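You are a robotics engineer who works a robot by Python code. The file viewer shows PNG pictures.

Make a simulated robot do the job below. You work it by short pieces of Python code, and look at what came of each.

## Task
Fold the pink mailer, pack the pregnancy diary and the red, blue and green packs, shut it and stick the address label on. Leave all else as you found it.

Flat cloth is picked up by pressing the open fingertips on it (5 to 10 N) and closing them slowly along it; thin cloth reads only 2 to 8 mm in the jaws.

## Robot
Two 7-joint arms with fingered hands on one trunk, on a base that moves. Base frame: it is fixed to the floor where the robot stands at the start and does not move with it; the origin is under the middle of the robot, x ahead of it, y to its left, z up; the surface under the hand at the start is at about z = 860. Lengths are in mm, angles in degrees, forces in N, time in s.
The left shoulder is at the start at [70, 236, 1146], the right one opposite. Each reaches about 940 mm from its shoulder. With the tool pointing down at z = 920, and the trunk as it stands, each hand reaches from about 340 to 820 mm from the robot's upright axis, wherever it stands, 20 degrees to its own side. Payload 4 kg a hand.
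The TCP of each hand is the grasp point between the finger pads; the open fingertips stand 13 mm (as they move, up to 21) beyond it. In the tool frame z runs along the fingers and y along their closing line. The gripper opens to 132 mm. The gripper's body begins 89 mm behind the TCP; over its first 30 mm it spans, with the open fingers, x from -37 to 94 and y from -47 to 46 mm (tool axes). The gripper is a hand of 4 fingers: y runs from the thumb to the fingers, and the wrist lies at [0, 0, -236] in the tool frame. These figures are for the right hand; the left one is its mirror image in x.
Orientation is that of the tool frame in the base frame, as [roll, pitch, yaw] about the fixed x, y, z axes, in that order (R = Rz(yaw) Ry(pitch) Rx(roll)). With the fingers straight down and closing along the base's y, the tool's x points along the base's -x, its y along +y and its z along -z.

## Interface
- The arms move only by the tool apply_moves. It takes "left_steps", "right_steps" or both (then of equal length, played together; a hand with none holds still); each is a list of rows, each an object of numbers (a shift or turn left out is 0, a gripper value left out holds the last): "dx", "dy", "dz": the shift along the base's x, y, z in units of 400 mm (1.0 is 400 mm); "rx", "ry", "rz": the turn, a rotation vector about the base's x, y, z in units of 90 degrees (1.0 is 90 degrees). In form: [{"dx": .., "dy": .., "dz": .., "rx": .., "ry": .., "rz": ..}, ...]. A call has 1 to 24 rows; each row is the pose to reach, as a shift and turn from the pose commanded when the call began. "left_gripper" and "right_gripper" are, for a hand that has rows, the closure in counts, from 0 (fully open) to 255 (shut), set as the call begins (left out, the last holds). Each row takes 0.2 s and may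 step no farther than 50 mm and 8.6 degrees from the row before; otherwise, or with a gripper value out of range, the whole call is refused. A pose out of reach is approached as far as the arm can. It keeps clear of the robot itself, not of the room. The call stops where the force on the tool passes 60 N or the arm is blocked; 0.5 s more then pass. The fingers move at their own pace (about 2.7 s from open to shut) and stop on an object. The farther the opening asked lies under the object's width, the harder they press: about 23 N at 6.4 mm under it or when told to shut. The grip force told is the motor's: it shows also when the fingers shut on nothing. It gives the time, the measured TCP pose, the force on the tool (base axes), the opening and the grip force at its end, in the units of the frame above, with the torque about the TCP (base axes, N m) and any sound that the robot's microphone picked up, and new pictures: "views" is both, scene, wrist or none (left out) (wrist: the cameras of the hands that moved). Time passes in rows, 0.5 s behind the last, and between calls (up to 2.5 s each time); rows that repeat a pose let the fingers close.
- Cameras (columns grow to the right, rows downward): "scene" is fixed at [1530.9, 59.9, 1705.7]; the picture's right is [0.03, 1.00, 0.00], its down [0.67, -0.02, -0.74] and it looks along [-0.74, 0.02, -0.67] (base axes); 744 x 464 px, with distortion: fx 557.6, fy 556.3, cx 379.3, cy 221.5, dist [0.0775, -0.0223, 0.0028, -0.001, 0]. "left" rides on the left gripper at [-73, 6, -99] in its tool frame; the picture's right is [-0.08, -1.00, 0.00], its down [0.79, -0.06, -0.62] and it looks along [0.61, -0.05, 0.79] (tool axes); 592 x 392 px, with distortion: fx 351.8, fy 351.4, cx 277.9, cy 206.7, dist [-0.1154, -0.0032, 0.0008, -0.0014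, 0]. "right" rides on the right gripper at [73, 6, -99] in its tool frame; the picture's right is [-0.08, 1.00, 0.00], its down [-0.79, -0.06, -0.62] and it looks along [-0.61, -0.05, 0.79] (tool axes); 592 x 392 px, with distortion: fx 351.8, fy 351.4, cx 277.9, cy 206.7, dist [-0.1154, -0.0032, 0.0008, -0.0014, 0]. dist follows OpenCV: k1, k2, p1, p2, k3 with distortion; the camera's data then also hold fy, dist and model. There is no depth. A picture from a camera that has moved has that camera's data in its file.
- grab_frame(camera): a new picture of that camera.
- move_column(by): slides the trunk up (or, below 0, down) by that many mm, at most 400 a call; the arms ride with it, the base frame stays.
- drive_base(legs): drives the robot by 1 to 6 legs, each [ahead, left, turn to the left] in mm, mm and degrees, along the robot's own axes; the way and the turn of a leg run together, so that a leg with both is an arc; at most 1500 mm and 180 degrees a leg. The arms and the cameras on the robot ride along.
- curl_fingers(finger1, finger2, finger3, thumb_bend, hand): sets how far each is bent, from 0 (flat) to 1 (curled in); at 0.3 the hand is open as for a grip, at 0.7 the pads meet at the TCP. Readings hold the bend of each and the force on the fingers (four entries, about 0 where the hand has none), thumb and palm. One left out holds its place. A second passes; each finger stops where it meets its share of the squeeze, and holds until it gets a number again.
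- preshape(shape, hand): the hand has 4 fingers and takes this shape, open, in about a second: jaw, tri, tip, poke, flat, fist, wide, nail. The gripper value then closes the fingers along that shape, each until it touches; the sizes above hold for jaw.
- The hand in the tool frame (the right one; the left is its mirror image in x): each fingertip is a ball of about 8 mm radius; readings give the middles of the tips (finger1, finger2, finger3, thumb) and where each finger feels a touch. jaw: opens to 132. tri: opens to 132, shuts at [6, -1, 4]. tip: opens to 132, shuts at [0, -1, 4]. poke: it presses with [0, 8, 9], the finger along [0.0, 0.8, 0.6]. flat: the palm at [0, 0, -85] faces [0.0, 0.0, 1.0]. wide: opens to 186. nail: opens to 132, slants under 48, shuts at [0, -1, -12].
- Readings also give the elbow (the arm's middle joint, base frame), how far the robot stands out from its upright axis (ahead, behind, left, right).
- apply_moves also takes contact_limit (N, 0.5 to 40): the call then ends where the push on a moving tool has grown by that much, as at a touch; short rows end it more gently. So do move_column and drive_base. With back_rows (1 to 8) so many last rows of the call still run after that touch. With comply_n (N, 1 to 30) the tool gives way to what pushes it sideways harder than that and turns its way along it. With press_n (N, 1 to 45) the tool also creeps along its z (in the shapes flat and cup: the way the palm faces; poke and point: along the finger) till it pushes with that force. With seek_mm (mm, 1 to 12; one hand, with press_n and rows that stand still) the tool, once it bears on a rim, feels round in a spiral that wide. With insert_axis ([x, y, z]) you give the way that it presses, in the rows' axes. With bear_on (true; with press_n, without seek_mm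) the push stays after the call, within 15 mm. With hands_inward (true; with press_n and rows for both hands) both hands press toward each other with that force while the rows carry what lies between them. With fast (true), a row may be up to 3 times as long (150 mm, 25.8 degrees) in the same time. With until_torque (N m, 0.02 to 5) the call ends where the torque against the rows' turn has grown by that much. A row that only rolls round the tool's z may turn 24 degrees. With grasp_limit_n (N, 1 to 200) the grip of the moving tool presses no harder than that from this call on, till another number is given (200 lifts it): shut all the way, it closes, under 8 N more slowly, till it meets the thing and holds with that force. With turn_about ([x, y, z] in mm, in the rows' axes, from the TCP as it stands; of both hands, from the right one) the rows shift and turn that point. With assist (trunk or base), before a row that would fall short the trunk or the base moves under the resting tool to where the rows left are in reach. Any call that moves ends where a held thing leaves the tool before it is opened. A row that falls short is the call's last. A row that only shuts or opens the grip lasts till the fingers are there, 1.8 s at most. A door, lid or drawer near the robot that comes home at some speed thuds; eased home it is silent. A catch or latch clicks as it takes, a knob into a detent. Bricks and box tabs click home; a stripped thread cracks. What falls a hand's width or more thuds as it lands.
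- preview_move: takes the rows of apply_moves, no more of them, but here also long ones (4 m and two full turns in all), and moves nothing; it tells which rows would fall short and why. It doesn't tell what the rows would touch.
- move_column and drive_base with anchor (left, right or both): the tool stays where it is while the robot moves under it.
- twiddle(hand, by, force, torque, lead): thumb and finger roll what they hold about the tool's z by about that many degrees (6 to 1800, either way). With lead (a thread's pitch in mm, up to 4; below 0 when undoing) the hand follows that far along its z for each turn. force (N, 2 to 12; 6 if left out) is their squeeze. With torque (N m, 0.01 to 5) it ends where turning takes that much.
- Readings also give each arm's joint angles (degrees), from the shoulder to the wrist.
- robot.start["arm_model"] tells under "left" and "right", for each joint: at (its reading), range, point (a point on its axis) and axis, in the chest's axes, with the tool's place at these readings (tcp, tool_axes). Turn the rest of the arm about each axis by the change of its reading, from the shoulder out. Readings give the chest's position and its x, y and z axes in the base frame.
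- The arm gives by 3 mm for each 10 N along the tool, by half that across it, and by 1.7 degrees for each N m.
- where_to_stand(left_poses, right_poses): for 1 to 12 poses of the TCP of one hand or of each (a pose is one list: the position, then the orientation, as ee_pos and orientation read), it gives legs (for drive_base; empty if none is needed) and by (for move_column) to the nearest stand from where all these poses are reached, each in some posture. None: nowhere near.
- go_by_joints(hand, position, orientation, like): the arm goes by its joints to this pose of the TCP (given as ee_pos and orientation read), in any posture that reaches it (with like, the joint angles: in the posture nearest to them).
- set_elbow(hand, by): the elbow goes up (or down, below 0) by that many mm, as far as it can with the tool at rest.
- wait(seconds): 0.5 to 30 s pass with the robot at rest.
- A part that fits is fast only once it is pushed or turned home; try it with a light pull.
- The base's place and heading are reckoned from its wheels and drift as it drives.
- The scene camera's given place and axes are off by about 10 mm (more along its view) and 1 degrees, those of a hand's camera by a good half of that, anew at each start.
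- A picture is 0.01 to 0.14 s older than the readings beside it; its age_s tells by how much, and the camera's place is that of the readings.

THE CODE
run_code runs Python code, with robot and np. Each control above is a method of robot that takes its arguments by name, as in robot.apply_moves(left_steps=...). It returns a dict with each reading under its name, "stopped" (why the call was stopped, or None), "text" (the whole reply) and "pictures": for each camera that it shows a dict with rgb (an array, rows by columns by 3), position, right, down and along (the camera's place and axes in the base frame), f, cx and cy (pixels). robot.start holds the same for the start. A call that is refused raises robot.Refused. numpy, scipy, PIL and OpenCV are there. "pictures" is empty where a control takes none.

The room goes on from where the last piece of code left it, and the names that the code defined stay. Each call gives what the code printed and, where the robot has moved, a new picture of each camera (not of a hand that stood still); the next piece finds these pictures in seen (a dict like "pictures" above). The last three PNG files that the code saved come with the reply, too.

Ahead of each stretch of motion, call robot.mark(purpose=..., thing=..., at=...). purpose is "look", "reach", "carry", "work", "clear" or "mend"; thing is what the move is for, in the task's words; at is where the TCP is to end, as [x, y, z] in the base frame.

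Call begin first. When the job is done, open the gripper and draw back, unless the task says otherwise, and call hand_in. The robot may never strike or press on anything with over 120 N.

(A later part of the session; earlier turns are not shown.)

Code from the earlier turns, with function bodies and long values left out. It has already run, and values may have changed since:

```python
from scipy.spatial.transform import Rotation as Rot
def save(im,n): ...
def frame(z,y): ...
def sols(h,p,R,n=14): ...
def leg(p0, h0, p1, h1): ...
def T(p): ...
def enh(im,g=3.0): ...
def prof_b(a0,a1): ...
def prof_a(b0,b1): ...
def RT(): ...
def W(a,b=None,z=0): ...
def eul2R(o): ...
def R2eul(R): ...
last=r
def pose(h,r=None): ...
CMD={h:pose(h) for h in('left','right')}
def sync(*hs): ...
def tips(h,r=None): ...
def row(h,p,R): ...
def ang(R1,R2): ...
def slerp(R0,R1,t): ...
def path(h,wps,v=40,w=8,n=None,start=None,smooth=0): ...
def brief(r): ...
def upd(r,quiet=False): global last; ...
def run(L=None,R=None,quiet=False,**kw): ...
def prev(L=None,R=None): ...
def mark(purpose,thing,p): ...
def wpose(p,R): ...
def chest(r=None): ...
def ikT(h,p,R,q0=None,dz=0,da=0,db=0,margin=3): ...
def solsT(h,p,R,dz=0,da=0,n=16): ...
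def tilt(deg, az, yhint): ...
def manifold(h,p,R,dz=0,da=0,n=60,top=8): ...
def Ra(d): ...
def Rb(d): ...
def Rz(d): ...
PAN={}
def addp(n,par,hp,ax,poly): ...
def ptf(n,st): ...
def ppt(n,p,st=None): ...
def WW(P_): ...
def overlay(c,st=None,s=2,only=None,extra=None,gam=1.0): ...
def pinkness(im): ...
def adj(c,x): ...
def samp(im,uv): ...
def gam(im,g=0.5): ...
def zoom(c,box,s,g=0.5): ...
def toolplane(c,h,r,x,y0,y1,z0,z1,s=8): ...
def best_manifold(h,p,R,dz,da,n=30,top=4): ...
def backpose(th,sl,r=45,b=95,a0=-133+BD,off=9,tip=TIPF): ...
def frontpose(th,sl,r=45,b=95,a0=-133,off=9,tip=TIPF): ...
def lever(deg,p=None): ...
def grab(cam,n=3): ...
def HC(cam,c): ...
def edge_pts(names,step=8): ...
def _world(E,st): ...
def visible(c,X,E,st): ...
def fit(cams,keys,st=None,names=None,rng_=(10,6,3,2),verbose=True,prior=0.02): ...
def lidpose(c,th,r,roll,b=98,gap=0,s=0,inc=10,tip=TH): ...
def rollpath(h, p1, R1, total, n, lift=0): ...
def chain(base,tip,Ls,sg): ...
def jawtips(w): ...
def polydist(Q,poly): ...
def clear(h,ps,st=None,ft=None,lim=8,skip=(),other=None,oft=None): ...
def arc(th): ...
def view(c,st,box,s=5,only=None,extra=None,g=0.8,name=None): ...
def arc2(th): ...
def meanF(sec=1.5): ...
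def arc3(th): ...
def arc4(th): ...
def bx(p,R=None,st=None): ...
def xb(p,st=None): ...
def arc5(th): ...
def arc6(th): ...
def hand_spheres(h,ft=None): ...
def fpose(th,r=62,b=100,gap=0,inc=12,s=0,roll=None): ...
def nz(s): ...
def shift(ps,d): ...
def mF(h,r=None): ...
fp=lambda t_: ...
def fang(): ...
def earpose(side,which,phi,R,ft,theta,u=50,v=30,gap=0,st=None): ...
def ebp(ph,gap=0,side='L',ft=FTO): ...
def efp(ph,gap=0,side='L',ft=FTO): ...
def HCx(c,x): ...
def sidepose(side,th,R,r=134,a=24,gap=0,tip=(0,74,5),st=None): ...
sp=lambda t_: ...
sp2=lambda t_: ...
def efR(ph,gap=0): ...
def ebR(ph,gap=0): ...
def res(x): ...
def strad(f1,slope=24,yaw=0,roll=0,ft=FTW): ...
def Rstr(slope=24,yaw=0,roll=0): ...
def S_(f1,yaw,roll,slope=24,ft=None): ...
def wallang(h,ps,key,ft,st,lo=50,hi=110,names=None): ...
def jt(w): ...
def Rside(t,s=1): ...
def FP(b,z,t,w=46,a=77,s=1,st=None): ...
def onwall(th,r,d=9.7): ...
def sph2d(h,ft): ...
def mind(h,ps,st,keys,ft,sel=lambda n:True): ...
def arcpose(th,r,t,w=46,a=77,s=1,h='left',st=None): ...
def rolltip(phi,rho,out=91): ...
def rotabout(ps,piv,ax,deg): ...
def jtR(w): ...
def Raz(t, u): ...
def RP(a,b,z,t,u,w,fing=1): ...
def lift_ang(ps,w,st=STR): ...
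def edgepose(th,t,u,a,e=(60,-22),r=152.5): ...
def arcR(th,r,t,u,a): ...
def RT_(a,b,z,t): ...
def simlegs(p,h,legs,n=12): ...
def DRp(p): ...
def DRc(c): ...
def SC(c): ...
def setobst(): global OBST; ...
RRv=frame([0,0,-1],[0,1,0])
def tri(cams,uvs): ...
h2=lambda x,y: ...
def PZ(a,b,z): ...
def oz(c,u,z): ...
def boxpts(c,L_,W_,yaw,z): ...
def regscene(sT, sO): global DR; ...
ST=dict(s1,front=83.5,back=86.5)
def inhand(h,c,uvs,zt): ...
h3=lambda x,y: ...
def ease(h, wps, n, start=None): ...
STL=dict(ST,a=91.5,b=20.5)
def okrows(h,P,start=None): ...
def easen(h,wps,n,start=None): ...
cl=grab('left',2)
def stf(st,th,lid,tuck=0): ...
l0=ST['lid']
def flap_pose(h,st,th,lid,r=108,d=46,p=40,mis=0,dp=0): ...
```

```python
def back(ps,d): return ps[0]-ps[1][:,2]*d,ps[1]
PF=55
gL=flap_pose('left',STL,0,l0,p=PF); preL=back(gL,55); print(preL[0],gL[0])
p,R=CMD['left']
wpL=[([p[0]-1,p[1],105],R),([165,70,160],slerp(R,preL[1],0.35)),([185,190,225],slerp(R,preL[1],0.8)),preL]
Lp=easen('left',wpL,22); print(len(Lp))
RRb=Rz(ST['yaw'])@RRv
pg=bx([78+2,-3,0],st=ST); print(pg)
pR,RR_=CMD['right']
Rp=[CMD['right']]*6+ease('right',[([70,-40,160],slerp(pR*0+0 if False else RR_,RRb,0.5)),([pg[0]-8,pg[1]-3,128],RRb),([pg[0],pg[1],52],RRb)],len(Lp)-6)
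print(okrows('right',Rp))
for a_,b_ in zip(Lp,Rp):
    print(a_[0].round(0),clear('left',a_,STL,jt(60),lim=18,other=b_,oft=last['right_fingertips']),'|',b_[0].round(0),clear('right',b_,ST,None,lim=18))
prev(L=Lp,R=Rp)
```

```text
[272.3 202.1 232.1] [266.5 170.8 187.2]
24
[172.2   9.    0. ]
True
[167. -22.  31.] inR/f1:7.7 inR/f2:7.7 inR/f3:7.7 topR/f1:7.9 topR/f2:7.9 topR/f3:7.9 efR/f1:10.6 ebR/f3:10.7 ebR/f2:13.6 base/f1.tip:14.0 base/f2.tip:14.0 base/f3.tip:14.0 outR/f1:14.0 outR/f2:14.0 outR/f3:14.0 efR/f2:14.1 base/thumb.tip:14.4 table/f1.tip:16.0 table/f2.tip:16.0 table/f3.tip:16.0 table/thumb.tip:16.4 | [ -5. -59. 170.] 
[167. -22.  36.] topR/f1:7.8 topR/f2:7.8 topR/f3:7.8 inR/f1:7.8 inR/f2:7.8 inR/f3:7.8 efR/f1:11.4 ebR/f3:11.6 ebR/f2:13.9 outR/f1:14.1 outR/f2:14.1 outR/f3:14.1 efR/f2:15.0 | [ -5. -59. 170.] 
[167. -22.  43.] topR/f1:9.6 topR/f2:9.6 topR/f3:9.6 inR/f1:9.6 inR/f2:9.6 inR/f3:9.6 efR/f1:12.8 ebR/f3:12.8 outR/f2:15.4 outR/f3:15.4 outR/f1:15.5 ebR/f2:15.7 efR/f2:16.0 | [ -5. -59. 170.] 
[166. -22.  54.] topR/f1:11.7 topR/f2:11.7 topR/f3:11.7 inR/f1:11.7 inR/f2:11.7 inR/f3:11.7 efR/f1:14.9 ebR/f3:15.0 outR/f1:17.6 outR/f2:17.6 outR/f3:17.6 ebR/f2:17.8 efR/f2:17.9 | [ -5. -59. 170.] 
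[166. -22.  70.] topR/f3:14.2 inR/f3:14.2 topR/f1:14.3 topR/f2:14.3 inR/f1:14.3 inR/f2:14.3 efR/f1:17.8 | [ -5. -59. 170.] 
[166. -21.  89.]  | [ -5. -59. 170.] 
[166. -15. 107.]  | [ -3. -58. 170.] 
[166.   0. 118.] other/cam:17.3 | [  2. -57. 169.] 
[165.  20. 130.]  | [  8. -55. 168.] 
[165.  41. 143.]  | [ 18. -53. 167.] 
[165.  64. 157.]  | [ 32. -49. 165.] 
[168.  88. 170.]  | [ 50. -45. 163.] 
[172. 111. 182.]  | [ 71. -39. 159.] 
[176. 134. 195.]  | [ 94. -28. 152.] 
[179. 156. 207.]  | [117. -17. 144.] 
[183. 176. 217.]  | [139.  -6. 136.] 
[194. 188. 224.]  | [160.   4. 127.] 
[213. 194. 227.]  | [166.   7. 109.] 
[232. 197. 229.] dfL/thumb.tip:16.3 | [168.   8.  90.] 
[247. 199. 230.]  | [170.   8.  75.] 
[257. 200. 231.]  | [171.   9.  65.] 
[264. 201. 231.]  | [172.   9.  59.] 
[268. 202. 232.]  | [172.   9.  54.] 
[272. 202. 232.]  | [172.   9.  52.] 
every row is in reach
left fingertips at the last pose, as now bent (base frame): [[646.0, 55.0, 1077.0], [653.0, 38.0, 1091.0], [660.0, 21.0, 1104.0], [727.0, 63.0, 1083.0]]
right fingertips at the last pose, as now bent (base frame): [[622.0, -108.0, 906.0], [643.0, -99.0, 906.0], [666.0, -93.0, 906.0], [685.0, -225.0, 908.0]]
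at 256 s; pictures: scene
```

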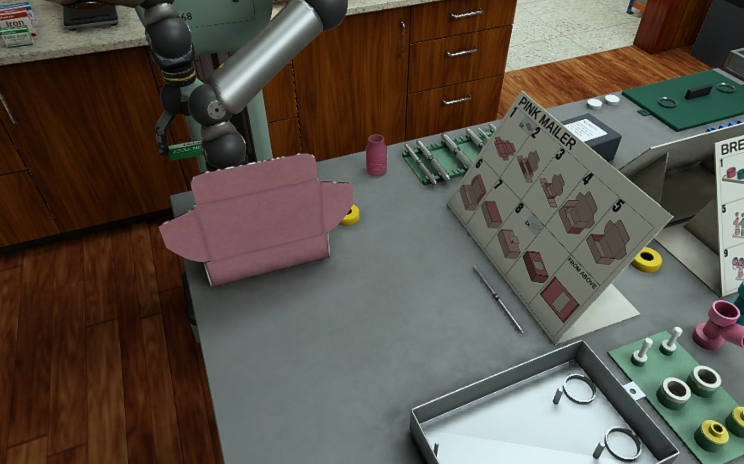

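```python
preL=back(gL,62)
wpL=[([p[0]-1,p[1],105],R),([165,70,160],slerp(R,preL[1],0.35)),([185,198,230],slerp(R,preL[1],0.8)),preL]
Lp=easen('left',wpL,24); print(len(Lp))
mark('carry','green pack',[pg[0],pg[1],40])
r=run(L=Lp,R=Rp)
cl=grab('left',2); cr=grab('right',2)
save(overlay(cl,STL,s=2,gam=0.8),'l.png'); save(overlay(cr,ST,s=2,gam=0.8),'r.png')
```

```text
24
t=262.0 stopped: None {'right_touch': [[20.8, 58.3, 4.7], [0.3, 58.7, 5.8], [-19.0, 59.4, 5.8], [-0.3, -59.7, 2.9]], "left joints allow a turn about the tool's z of": [150.0, -230.0], "right joints allow a turn about the tool's z of": [100.0, -260.0]}
  L p [271.5 204.8 236.7] z [-0.11, -0.57, -0.81] y [-0.99, 0.05, 0.11] F [0.9 0.6 0.2] w 60.6 g 0.0 ff [0.1, 0.0, 0.0, 0.0, 0.0, 0.1] q [117, 34, -129, 71, -47, 58, -35]
  R p [172.4  12.4  51. ] z [0.0, 0.0, -1.0] y [0.05, 1.0, 0.0] F [-0.   0.2 -0.8] w 115.3 g 11.4 ff [3.5, 4.3, 2.3, 0.0, 9.7, 0.0] q [104, 5, -122, 84, -60, 17, 79]
at 262 s; pictures: scene, right, left, l.png, r.png
```

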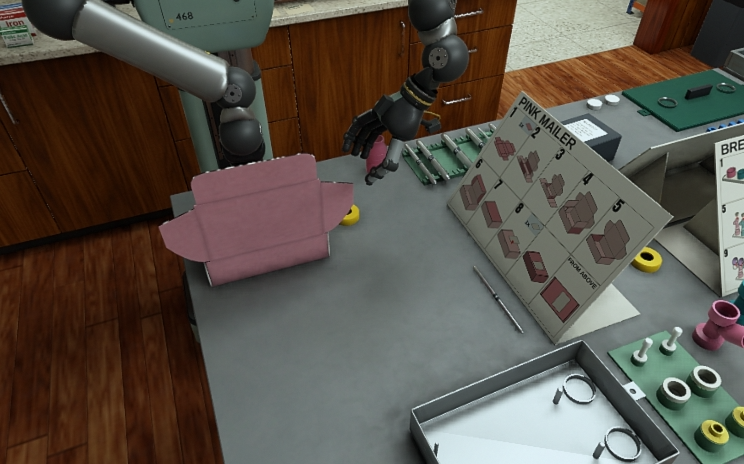

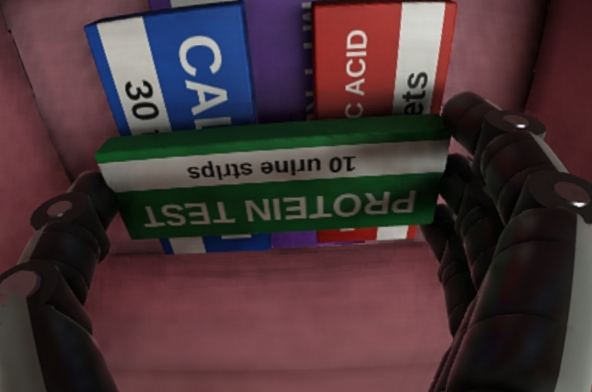

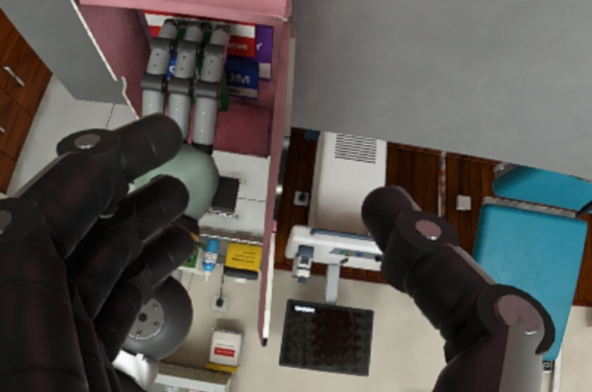

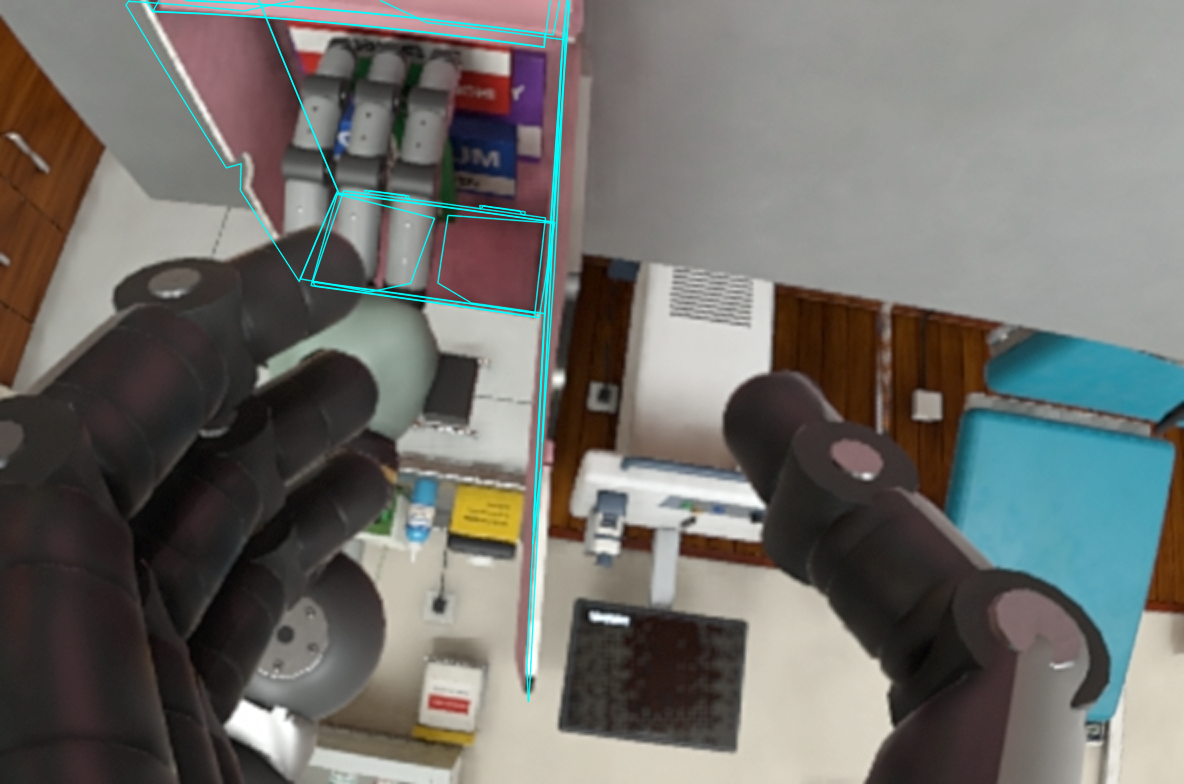

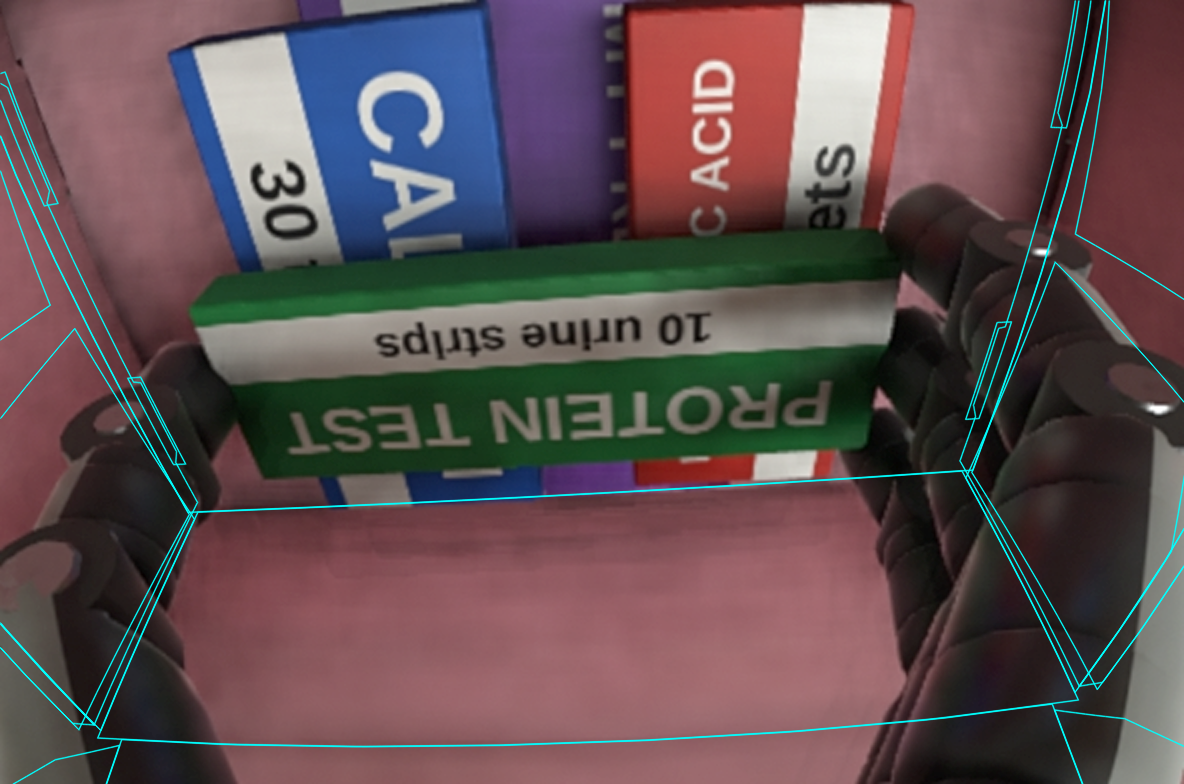

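```python
p,R=CMD['right']; print(p)
mark('carry','green pack',[p[0],p[1],40])
r=run(R=[([p[0],p[1]-2,44],R),([p[0],p[1]-3,41],R),([p[0],p[1]-3,38.5],R)],contact_limit=3.5)
if pose('right')[0][2]<43:
    mark('clear','green pack',CMD['right'][0])
    r=run(R=[CMD['right']],right_gripper=int(255*(1-129/186)))
```

```text
[172.2   9.   52. ]
t=263.6 stopped: stopped in row 3 (right hand): the force on the tool changed by as much as was asked; the commanded pose now lies on the row's line, as far along as the tool got {'right_touch': [[20.7, 58.4, 4.5], [0.5, 58.2, 5.6], [-18.9, 59.4, 4.8], [0.4, -60.0, 3.6]], "right joints allow a turn about the tool's z of": [100.0, -260.0], 'stopped in row 3 (right hand)': "the force on the tool changed by as much as was asked; the commanded pose now lies on the row's line, as far along as the tool got"}
  L p [271.3 204.6 236.6] z [-0.11, -0.57, -0.81] y [-0.99, 0.05, 0.11] F [ 0.2 -0.5  0.2] w 60.6 g 0.1 ff [0.0, 0.0, 0.1, 0.0, 0.1, 0.0] q [117, 34, -129, 71, -47, 58, -35]
  R p [172.4   9.2  41.6] z [0.0, 0.0, -1.0] y [0.05, 1.0, 0.0] F [1.  0.3 1.4] w 114.6 g 12.1 ff [3.2, 4.3, 2.4, 0.0, 9.5, 0.1] q [103, 5, -123, 83, -60, 16, 79]
t=264.7 stopped: None {'left_mean force': [-0.17, 0.06, 0.12], 'right_mean force': [0.3, 0.09, 0.45], "right joints allow a turn about the tool's z of": [100.0, -260.0]}
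  L p [271.4 204.8 236.7] z [-0.11, -0.57, -0.81] y [-0.99, 0.05, 0.11] F [ 0.8 -0.2 -0.5] w 60.6 g 0.1 ff [0.1, 0.0, 0.0, 0.1, 0.1, 0.0] q [117, 34, -129, 71, -47, 58, -35]
  R p [172.4   9.4  41.1] z [0.0, 0.0, -1.0] y [0.05, 1.0, 0.0] F [-0.1 -0.3  0.8] w 128.9 g 0.0 ff [0.0, 0.0, 0.0, 0.1, 0.0, 0.1] q [103, 5, -123, 84, -59, 16, 79]
at 265 s; pictures: scene, right
```

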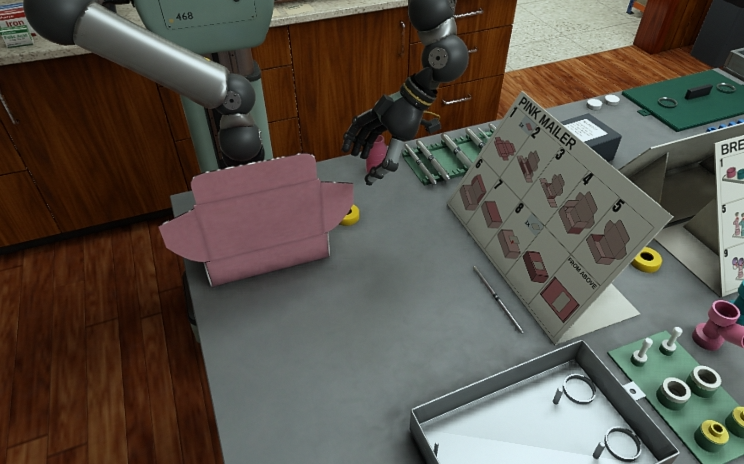

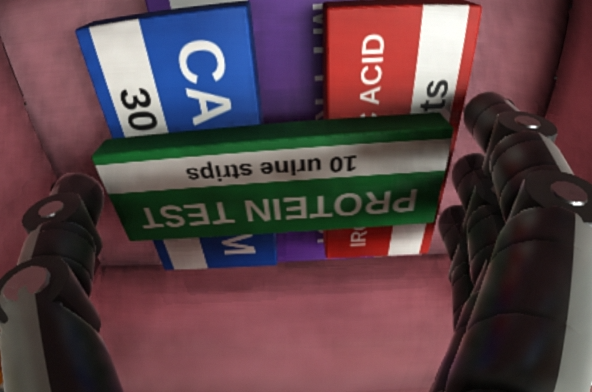

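```python
gR=flap_pose('right',ST,0,l0,p=PF); preR=back(gR,62); print(preR[0],gR[0])
p,R=CMD['right']
wpR=[([p[0]-3,p[1],110],R),([150,-70,170],slerp(R,preR[1],0.35)),([160,-190,238],slerp(R,preR[1],0.8)),preR]
Rp=easen('right',wpR,23); print(len(Rp))
for b_ in Rp: print(b_[0].round(0),clear('right',b_,ST,None,lim=25,other=CMD['left'],oft=last['left_fingertips']))
prev(R=Rp)
```

```text
[ 255.9 -185.9  237.8] [ 252.7 -150.2  187.2]
24
[172.   9.  46.] inR/thumb:24.5
[172.   9.  51.] inR/thumb:24.5
[172.   9.  57.] inR/thumb:24.4 topR/thumb:24.6
[171.   9.  68.] 
[170.   9.  84.] 
[169.   7. 102.] 
[167.  -1. 116.] 
[164. -14. 128.] 
[160. -30. 140.] 
[155. -49. 154.] 
[151. -69. 169.] 
[152. -91. 182.] 
[ 154. -114.  195.] 
[ 156. -137.  208.] 
[ 157. -159.  220.] 
[ 160. -178.  231.] 
[ 172. -187.  237.] 
[ 193. -188.  238.] 
[ 213. -188.  238.] 
[ 229. -187.  238.] 
[ 240. -187.  238.] 
[ 247. -186.  238.] 
[ 251. -186.  238.] 
[ 256. -186.  238.] 
every row is in reach
right fingertips at the last pose, as now bent (base frame): [[749.0, -354.0, 1086.0], [744.0, -336.0, 1099.0], [739.0, -318.0, 1113.0], [883.0, -291.0, 1087.0]]
at 265 s; pictures: scene
```

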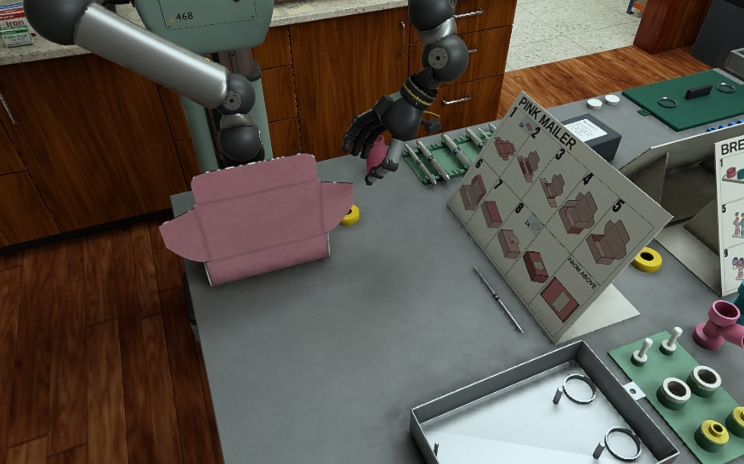

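```python
mark('reach','dust flap of the pink mailer',gR[0])
r=run(R=Rp)
cl=grab('left',3); cr=grab('right',3); cs=grab('scene',3)
save(overlay(cl,STL,s=2,gam=0.8),'l.png'); save(overlay(cr,ST,s=2,gam=0.8),'r.png'); view(cs,ST,(140,130,380,300),s=3,name='s.png');
```

```text
t=270.5 stopped: None {"right joints allow a turn about the tool's z of": [230.0, -150.0]}
  L p [271.3 204.9 236.1] z [-0.11, -0.57, -0.81] y [-0.99, 0.05, 0.11] F [0.3 0.2 0.3] w 60.6 g 0.1 ff [0.0, 0.1, 0.0, 0.1, 0.1, 0.0] q [117, 34, -129, 71, -47, 58, -35]
  R p [ 254.9 -186.3  236.8] z [-0.05, 0.58, -0.81] y [-0.99, 0.05, 0.09] F [ 0.3  0.7 -0.3] w 128.9 g 0.0 ff [0.1, 0.1, 0.0, 0.0, 0.1, 0.0] q [117, 34, -131, 68, -49, 60, -40]
at 271 s; pictures: scene, right, l.png, r.png, s.png
```

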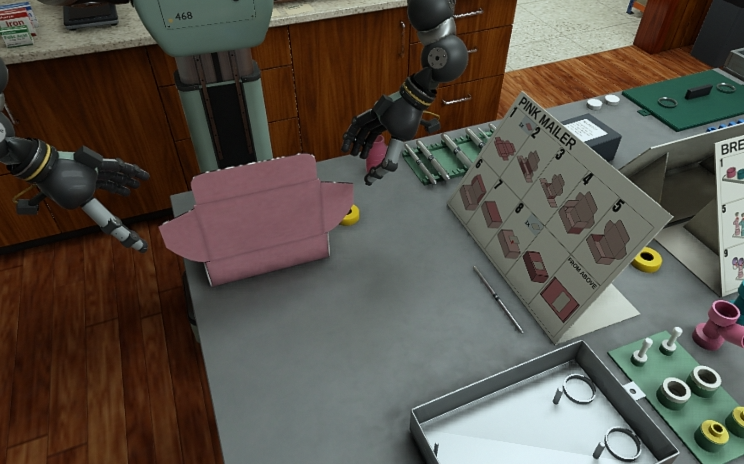

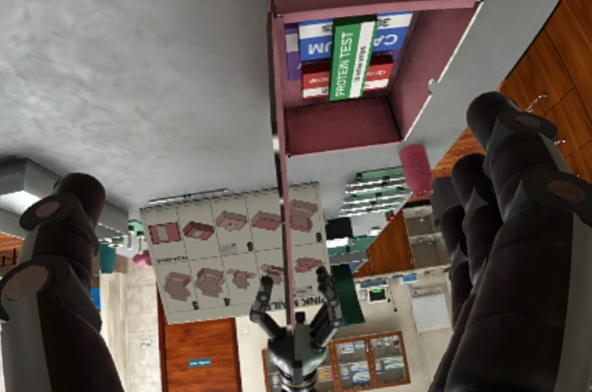

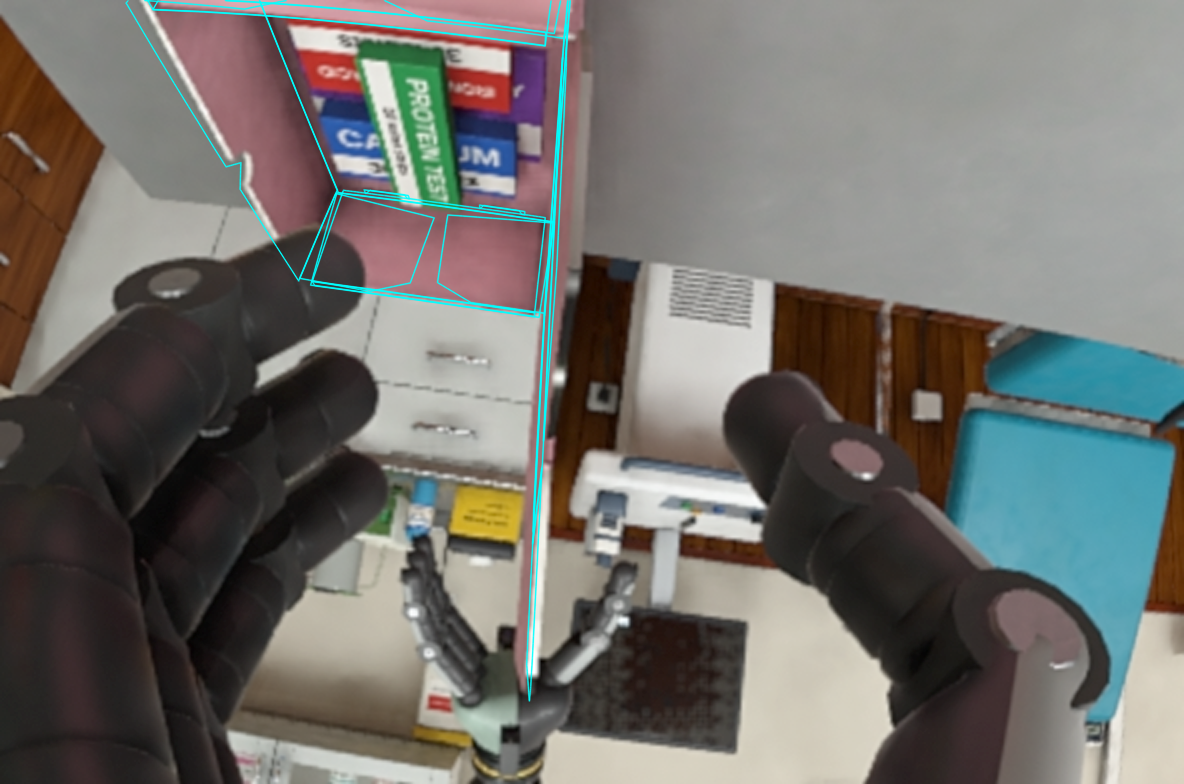

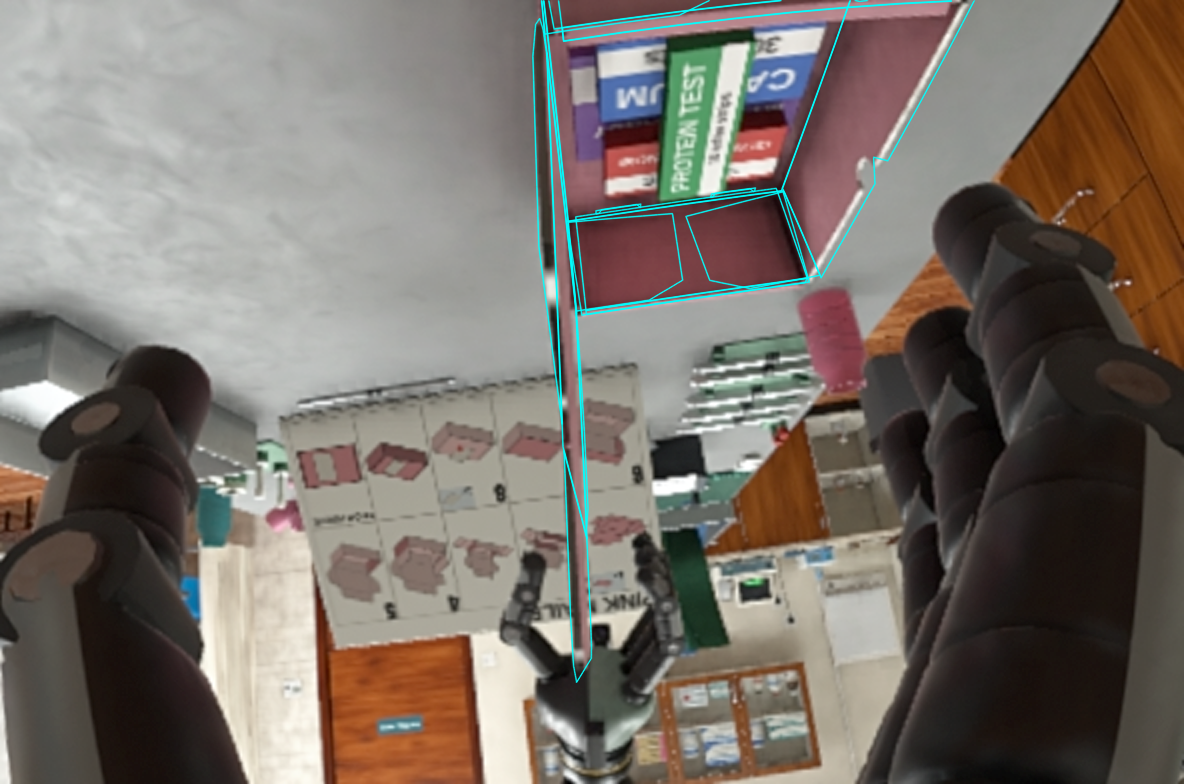

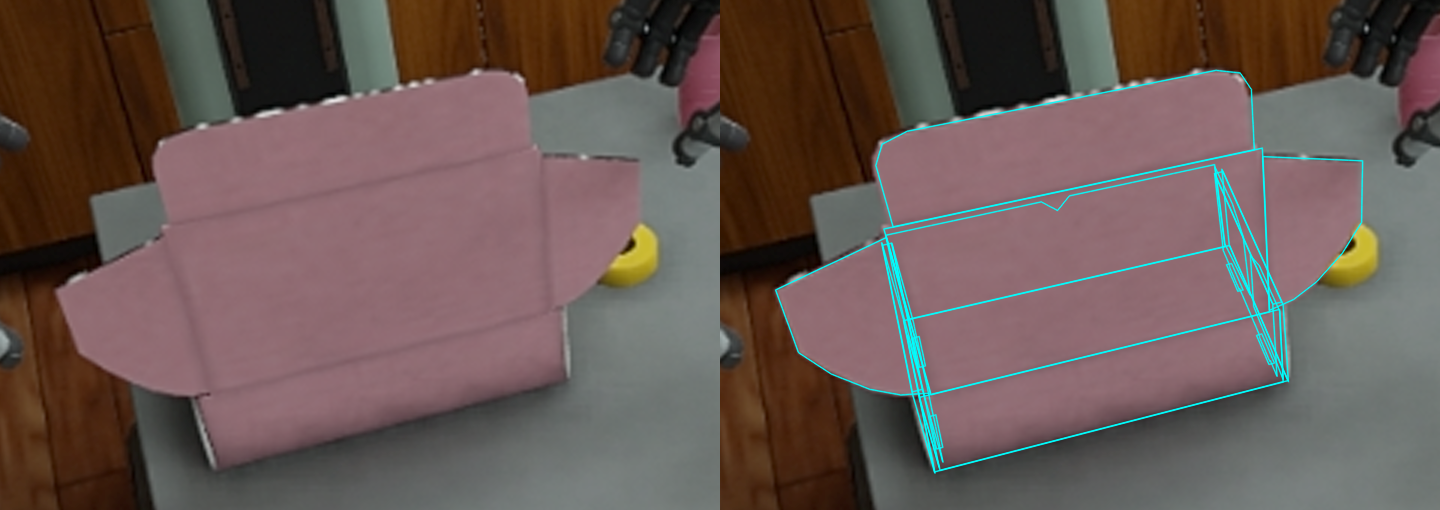

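```python
nm=['front','back','lid','tuck','dfL','dfR','inL','inR','topL','topR','outL','outR']
sS=fit([cs],['a','b','yaw','back','lid','dfL','dfR','tuck'],ST,names=nm,rng_=(4,3,2))
sL=fit([cl],['a','b','front','lid'],STL,names=nm,rng_=(5,3,2))
sR=fit([cr],['a','b','front','lid'],ST,names=nm,rng_=(5,3,2))
view(cl,sL,(50,0,330,370),s=3,name='l.png'); view(cr,sR,(240,0,520,370),s=3,name='r.png');
```

```text
{'a': 93.1, 'b': 16.0, 'yaw': -2.9, 'back': 86.1, 'lid': -0.6, 'dfL': 1.4, 'dfR': 6.4, 'tuck': -5.3} n 354 med 0.17
{'a': 90.8, 'b': 20.3, 'front': 91.9, 'lid': -2.3} n 424 med 0.58
{'a': 94.9, 'b': 15.6, 'front': 88.2, 'lid': -1.2} n 445 med 0.87
at 271 s; pictures: l.png, r.png
```

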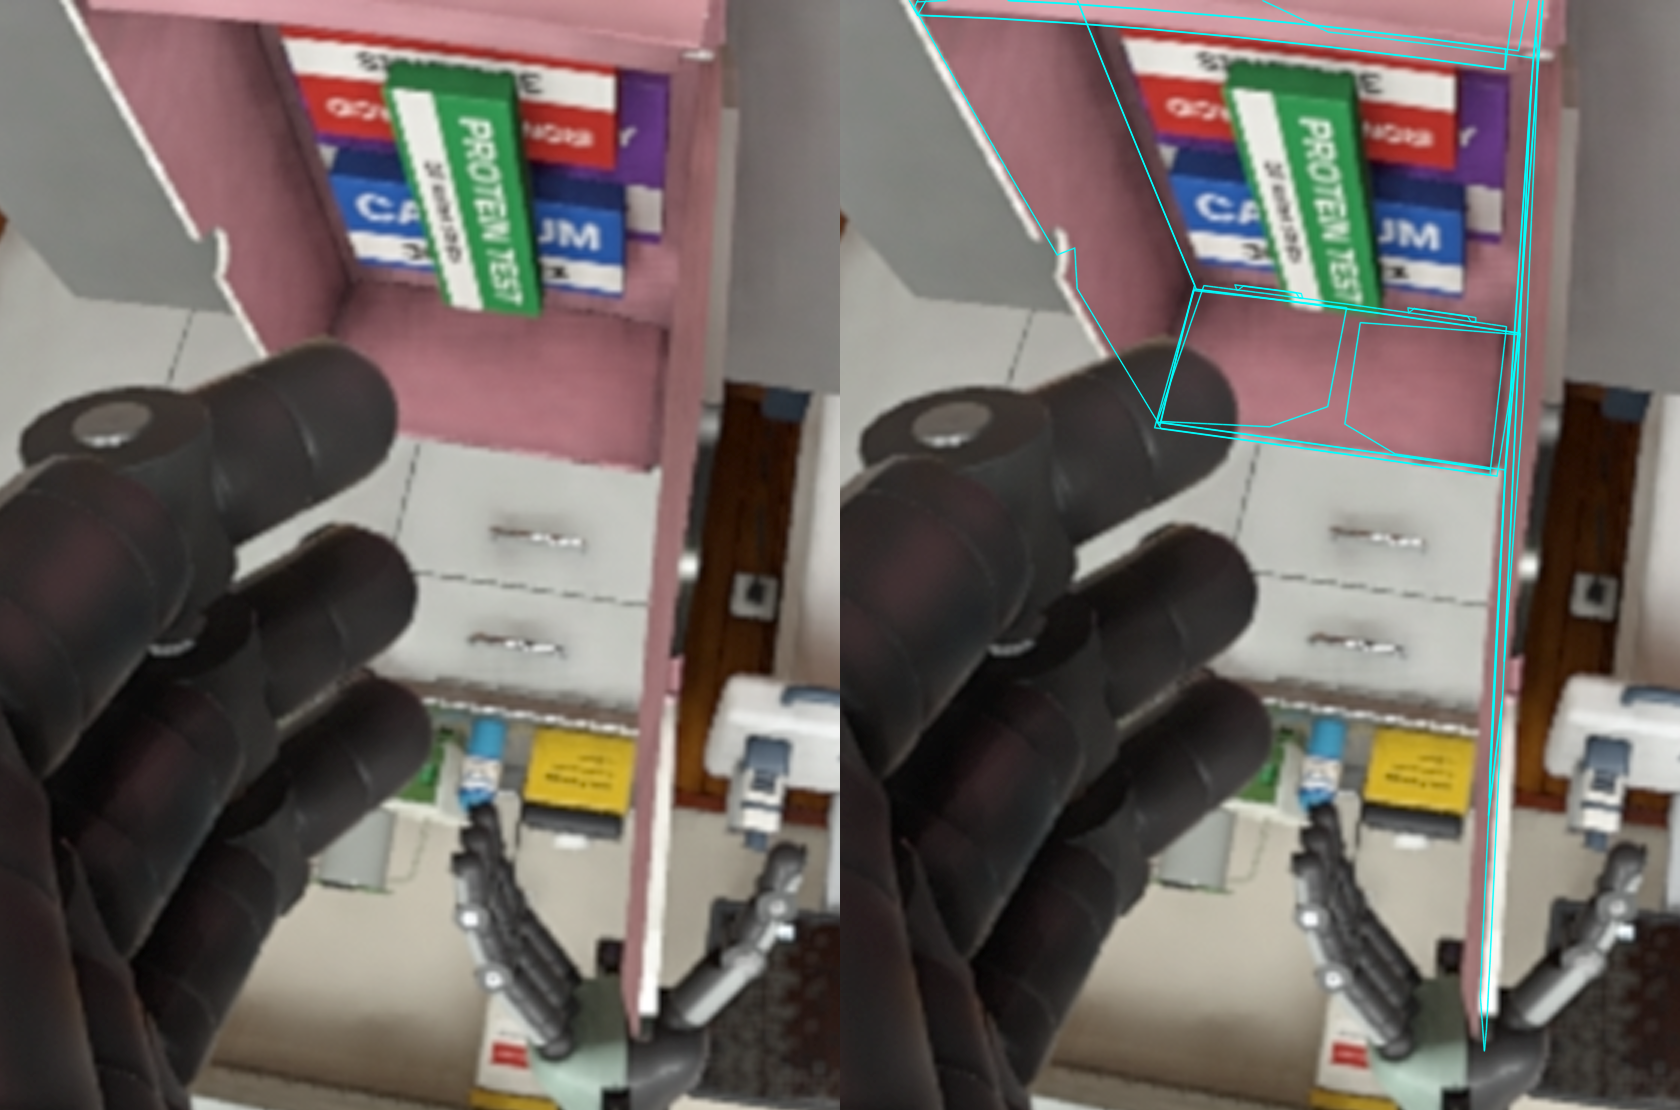

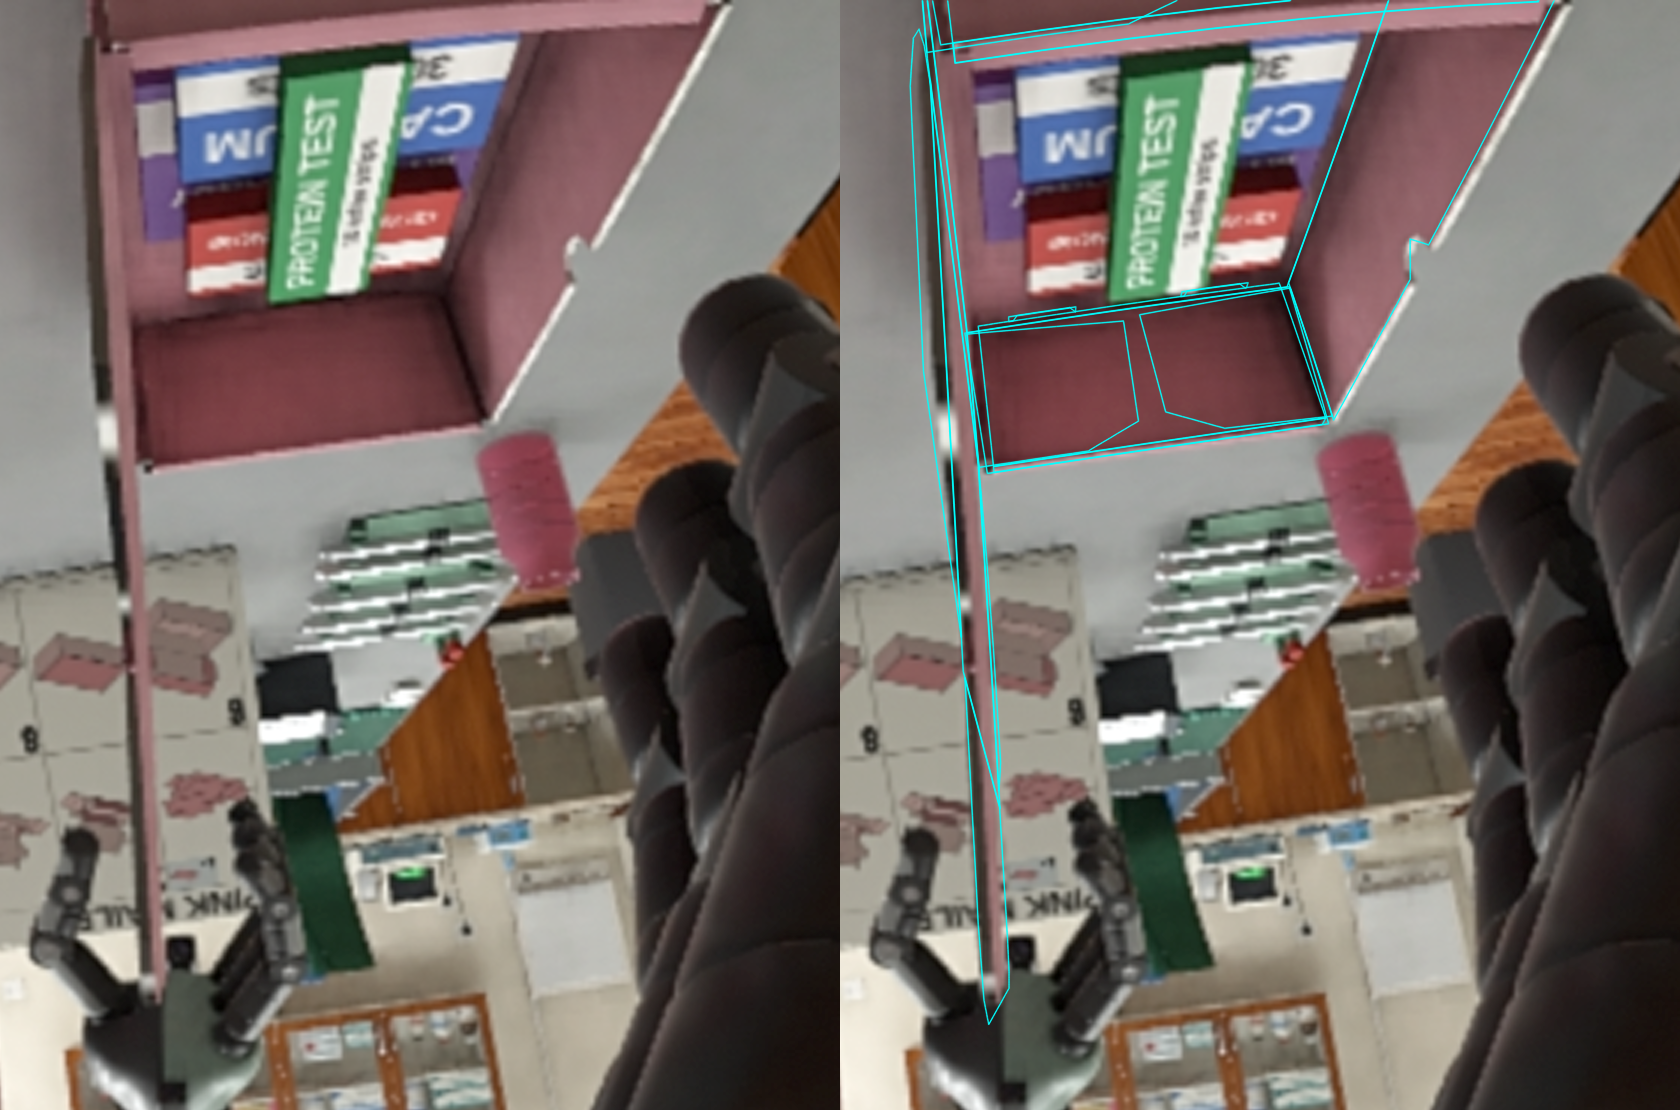

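```python
STL.update(a=91.8,b=20.3,front=88); ST.update(a=93.0,b=15.6,front=88)
FD=41; FR=108
gL=flap_pose('left',STL,0,l0,r=FR,d=FD,p=PF); gR=flap_pose('right',ST,0,l0,r=FR,d=FD,p=PF)
gL=shift(gL,[1,0,0])
sync()
Lp=ease('left',[gL],8); Rp=ease('right',[gR],8)
for h,P,st in(('left',Lp,STL),('right',Rp,ST)): print([clear(h,q,st,jt(26),lim=3) for q in P[::2]])
mark('reach','dust flaps of the pink mailer',gR[0])
r=run(L=Lp,R=Rp,left_gripper=int(255*(1-26/132)),right_gripper=int(255*(1-26/186)))
cs=grab('scene',2); view(cs,ST,(110,110,400,300),s=3,name='s.png');
```

```text
['', '', '', '']
['', '', '', '']
t=273.3 stopped: None {"left joints allow a turn about the tool's z of": [160.0, -230.0], "right joints allow a turn about the tool's z of": [230.0, -150.0]}
  L p [267.8 165.7 188. ] z [-0.11, -0.57, -0.81] y [-0.99, 0.05, 0.1] F [0.1 0.5 0.2] w 26.6 g 0.2 ff [0.0, 0.0, 0.0, 0.0, 0.0, 0.0] q [111, 33, -125, 74, -44, 50, -31]
  R p [ 254.3 -144.6  186.8] z [-0.06, 0.58, -0.81] y [-0.99, 0.05, 0.1] F [ 0.6 -1.1  0.3] w 27.4 g 0.0 ff [0.0, 0.0, 0.0, 0.0, 0.0, 0.1] q [111, 33, -126, 71, -46, 53, -36]
at 273 s; pictures: scene, right, left, s.png
```

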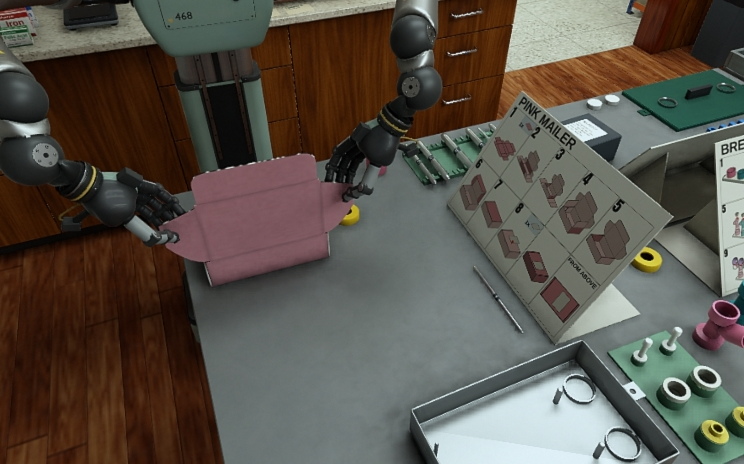

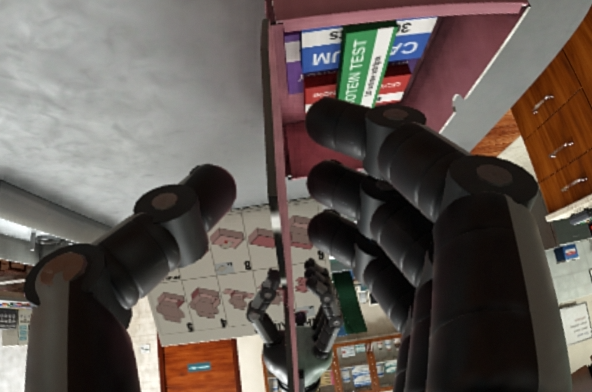

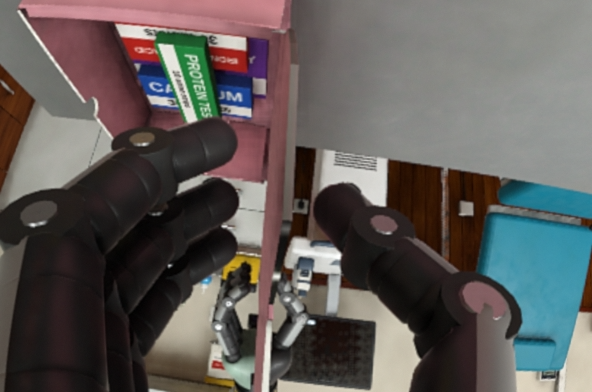

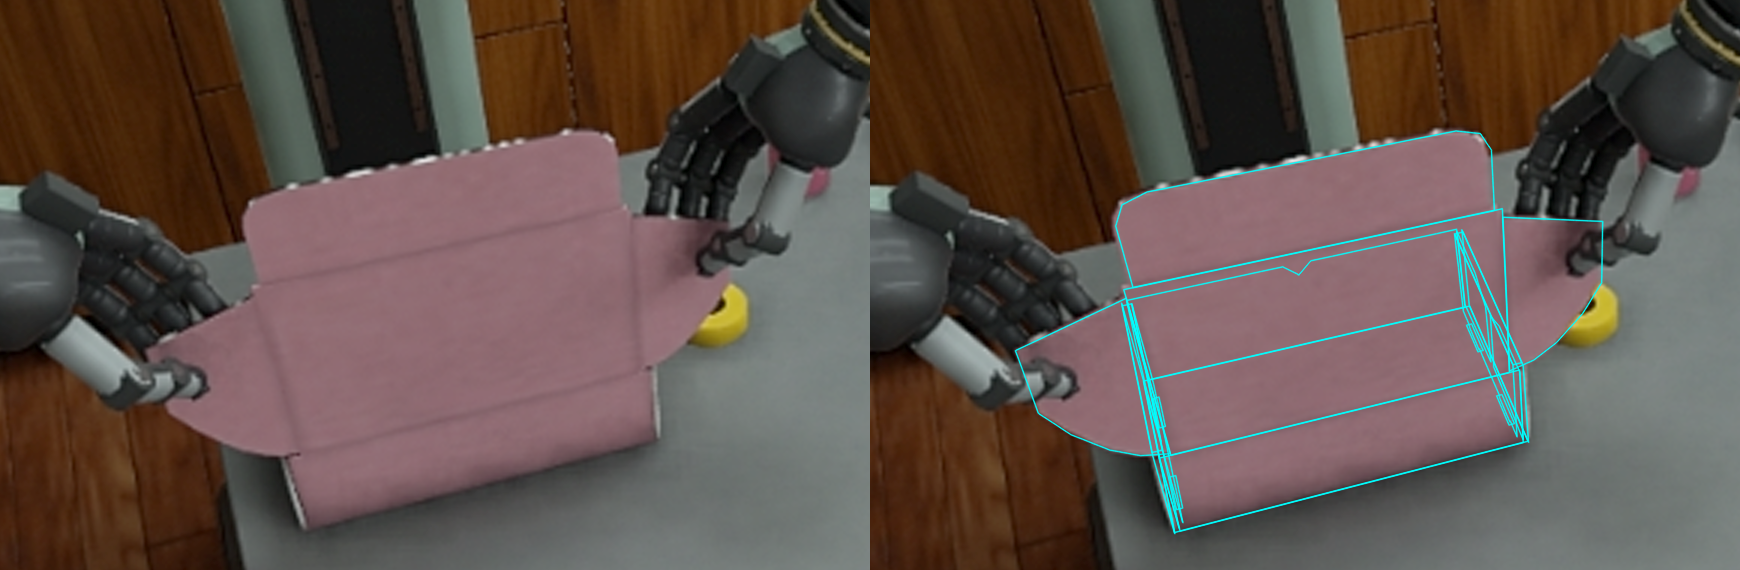

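```python
r=run(L=[CMD['left']],R=[CMD['right']],left_gripper=255,right_gripper=255,grasp_limit_n=8)
print(r['left_fingertips'],r['right_fingertips'])
def gp(h,th,lid,mis,dp,d=None):
    st=STL if h=='left' else ST
    ps=flap_pose(h,st,th,lid,r=FR,d=d or FD,p=PF,mis=mis,dp=dp)
    return shift(ps,[1,0,0]) if h=='left' else ps
def sm(n,k=0.85):
    s=np.linspace(0,1,n+1)[1:]; return s-np.sin(2*np.pi*s)/(2*np.pi)*k
S1=sm(18,0.6)
F1={h:[gp(h,102*s,l0+4*s,15*s**2,0) for s in S1] for h in('left','right')}
S2=sm(10,0.6)
F2={h:[gp(h,102,l0+4+(43.5-l0-4)*s,15,15*s) for s in S2] for h in('left','right')}
print(okrows('left',F1['left']+F2['left']),okrows('right',F1['right']+F2['right']))
prev(L=F1['left'][1::2]+F2['left'],R=F1['right'][1::2]+F2['right'])
for k,(th,lid) in ((F1,(102,l0+4)),(F2,(102,43.5))):
    print(k['left'][-1][0],k['left'][-1][1][:,2],clear('left',k['left'][-1],stf(STL,th,lid),None,lim=15,skip=('dfL',),other=k['right'][-1],oft=last['right_fingertips']))
```

```text
t=275.2 stopped: None {'left_mean force': [-0.03, 0.02, 0.11], 'left_touch': [[-22.8, -0.3, 4.4], [-0.6, 0.1, 5.5], [23.4, -1.5, 4.6], [-0.1, -1.9, 3.2]], 'right_mean force': [-0.27, -0.08, -0.08], 'right_touch': [[22.3, 0.5, 5.4], [0.2, -0.1, 5.9], [-23.6, -0.3, 5.1], [0.6, -3.2, 4.2]], "left joints allow a turn about the tool's z of": [160.0, -230.0], "right joints allow a turn about the tool's z of": [230.0, -150.0]}
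  L p [267.9 165.5 188. ] z [-0.11, -0.57, -0.81] y [-0.99, 0.05, 0.1] F [-0.2  0.4  0.1] w 0.4 g 8.2 ff [0.8, 1.5, 2.0, 0.0, 4.3, 0.0] q [111, 33, -125, 74, -44, 50, -31]
  R p [ 254.2 -144.4  186.5] z [-0.06, 0.58, -0.81] y [-0.99, 0.04, 0.1] F [-0.1  0.4 -1.2] w 0.0 g 8.5 ff [2.3, 2.2, 2.6, 0.1, 6.8, 0.1] q [111, 33, -126, 71, -46, 53, -36]
[[-23.0, 6.4, 5.1], [-0.2, 5.5, 4.8], [22.8, 6.3, 4.6], [-0.5, -10.8, 2.9]] [[22.6, 6.5, 4.9], [0.3, 6.0, 5.4], [-22.5, 5.5, 5.9], [0.7, -10.1, 3.4]]
True True
every row is in reach
left fingertips at the last pose, as now bent (base frame): [[602.0, -76.0, 973.0], [613.0, -72.0, 993.0], [624.0, -70.0, 1013.0], [606.0, -56.0, 994.0]]
right fingertips at the last pose, as now bent (base frame): [[664.0, -262.0, 972.0], [675.0, -257.0, 992.0], [686.0, -252.0, 1012.0], [679.0, -273.0, 994.0]]
[216.  115.3 188.8] [ 0.5 -0.1 -0.8] lid/f3.tip:10.9 lid/f3:14.0
[151.8 118.2 135.3] [ 0.9 -0.1 -0.5] lid/f3.tip:8.5 lid/f3:10.3
at 275 s; pictures: scene, right, left
```

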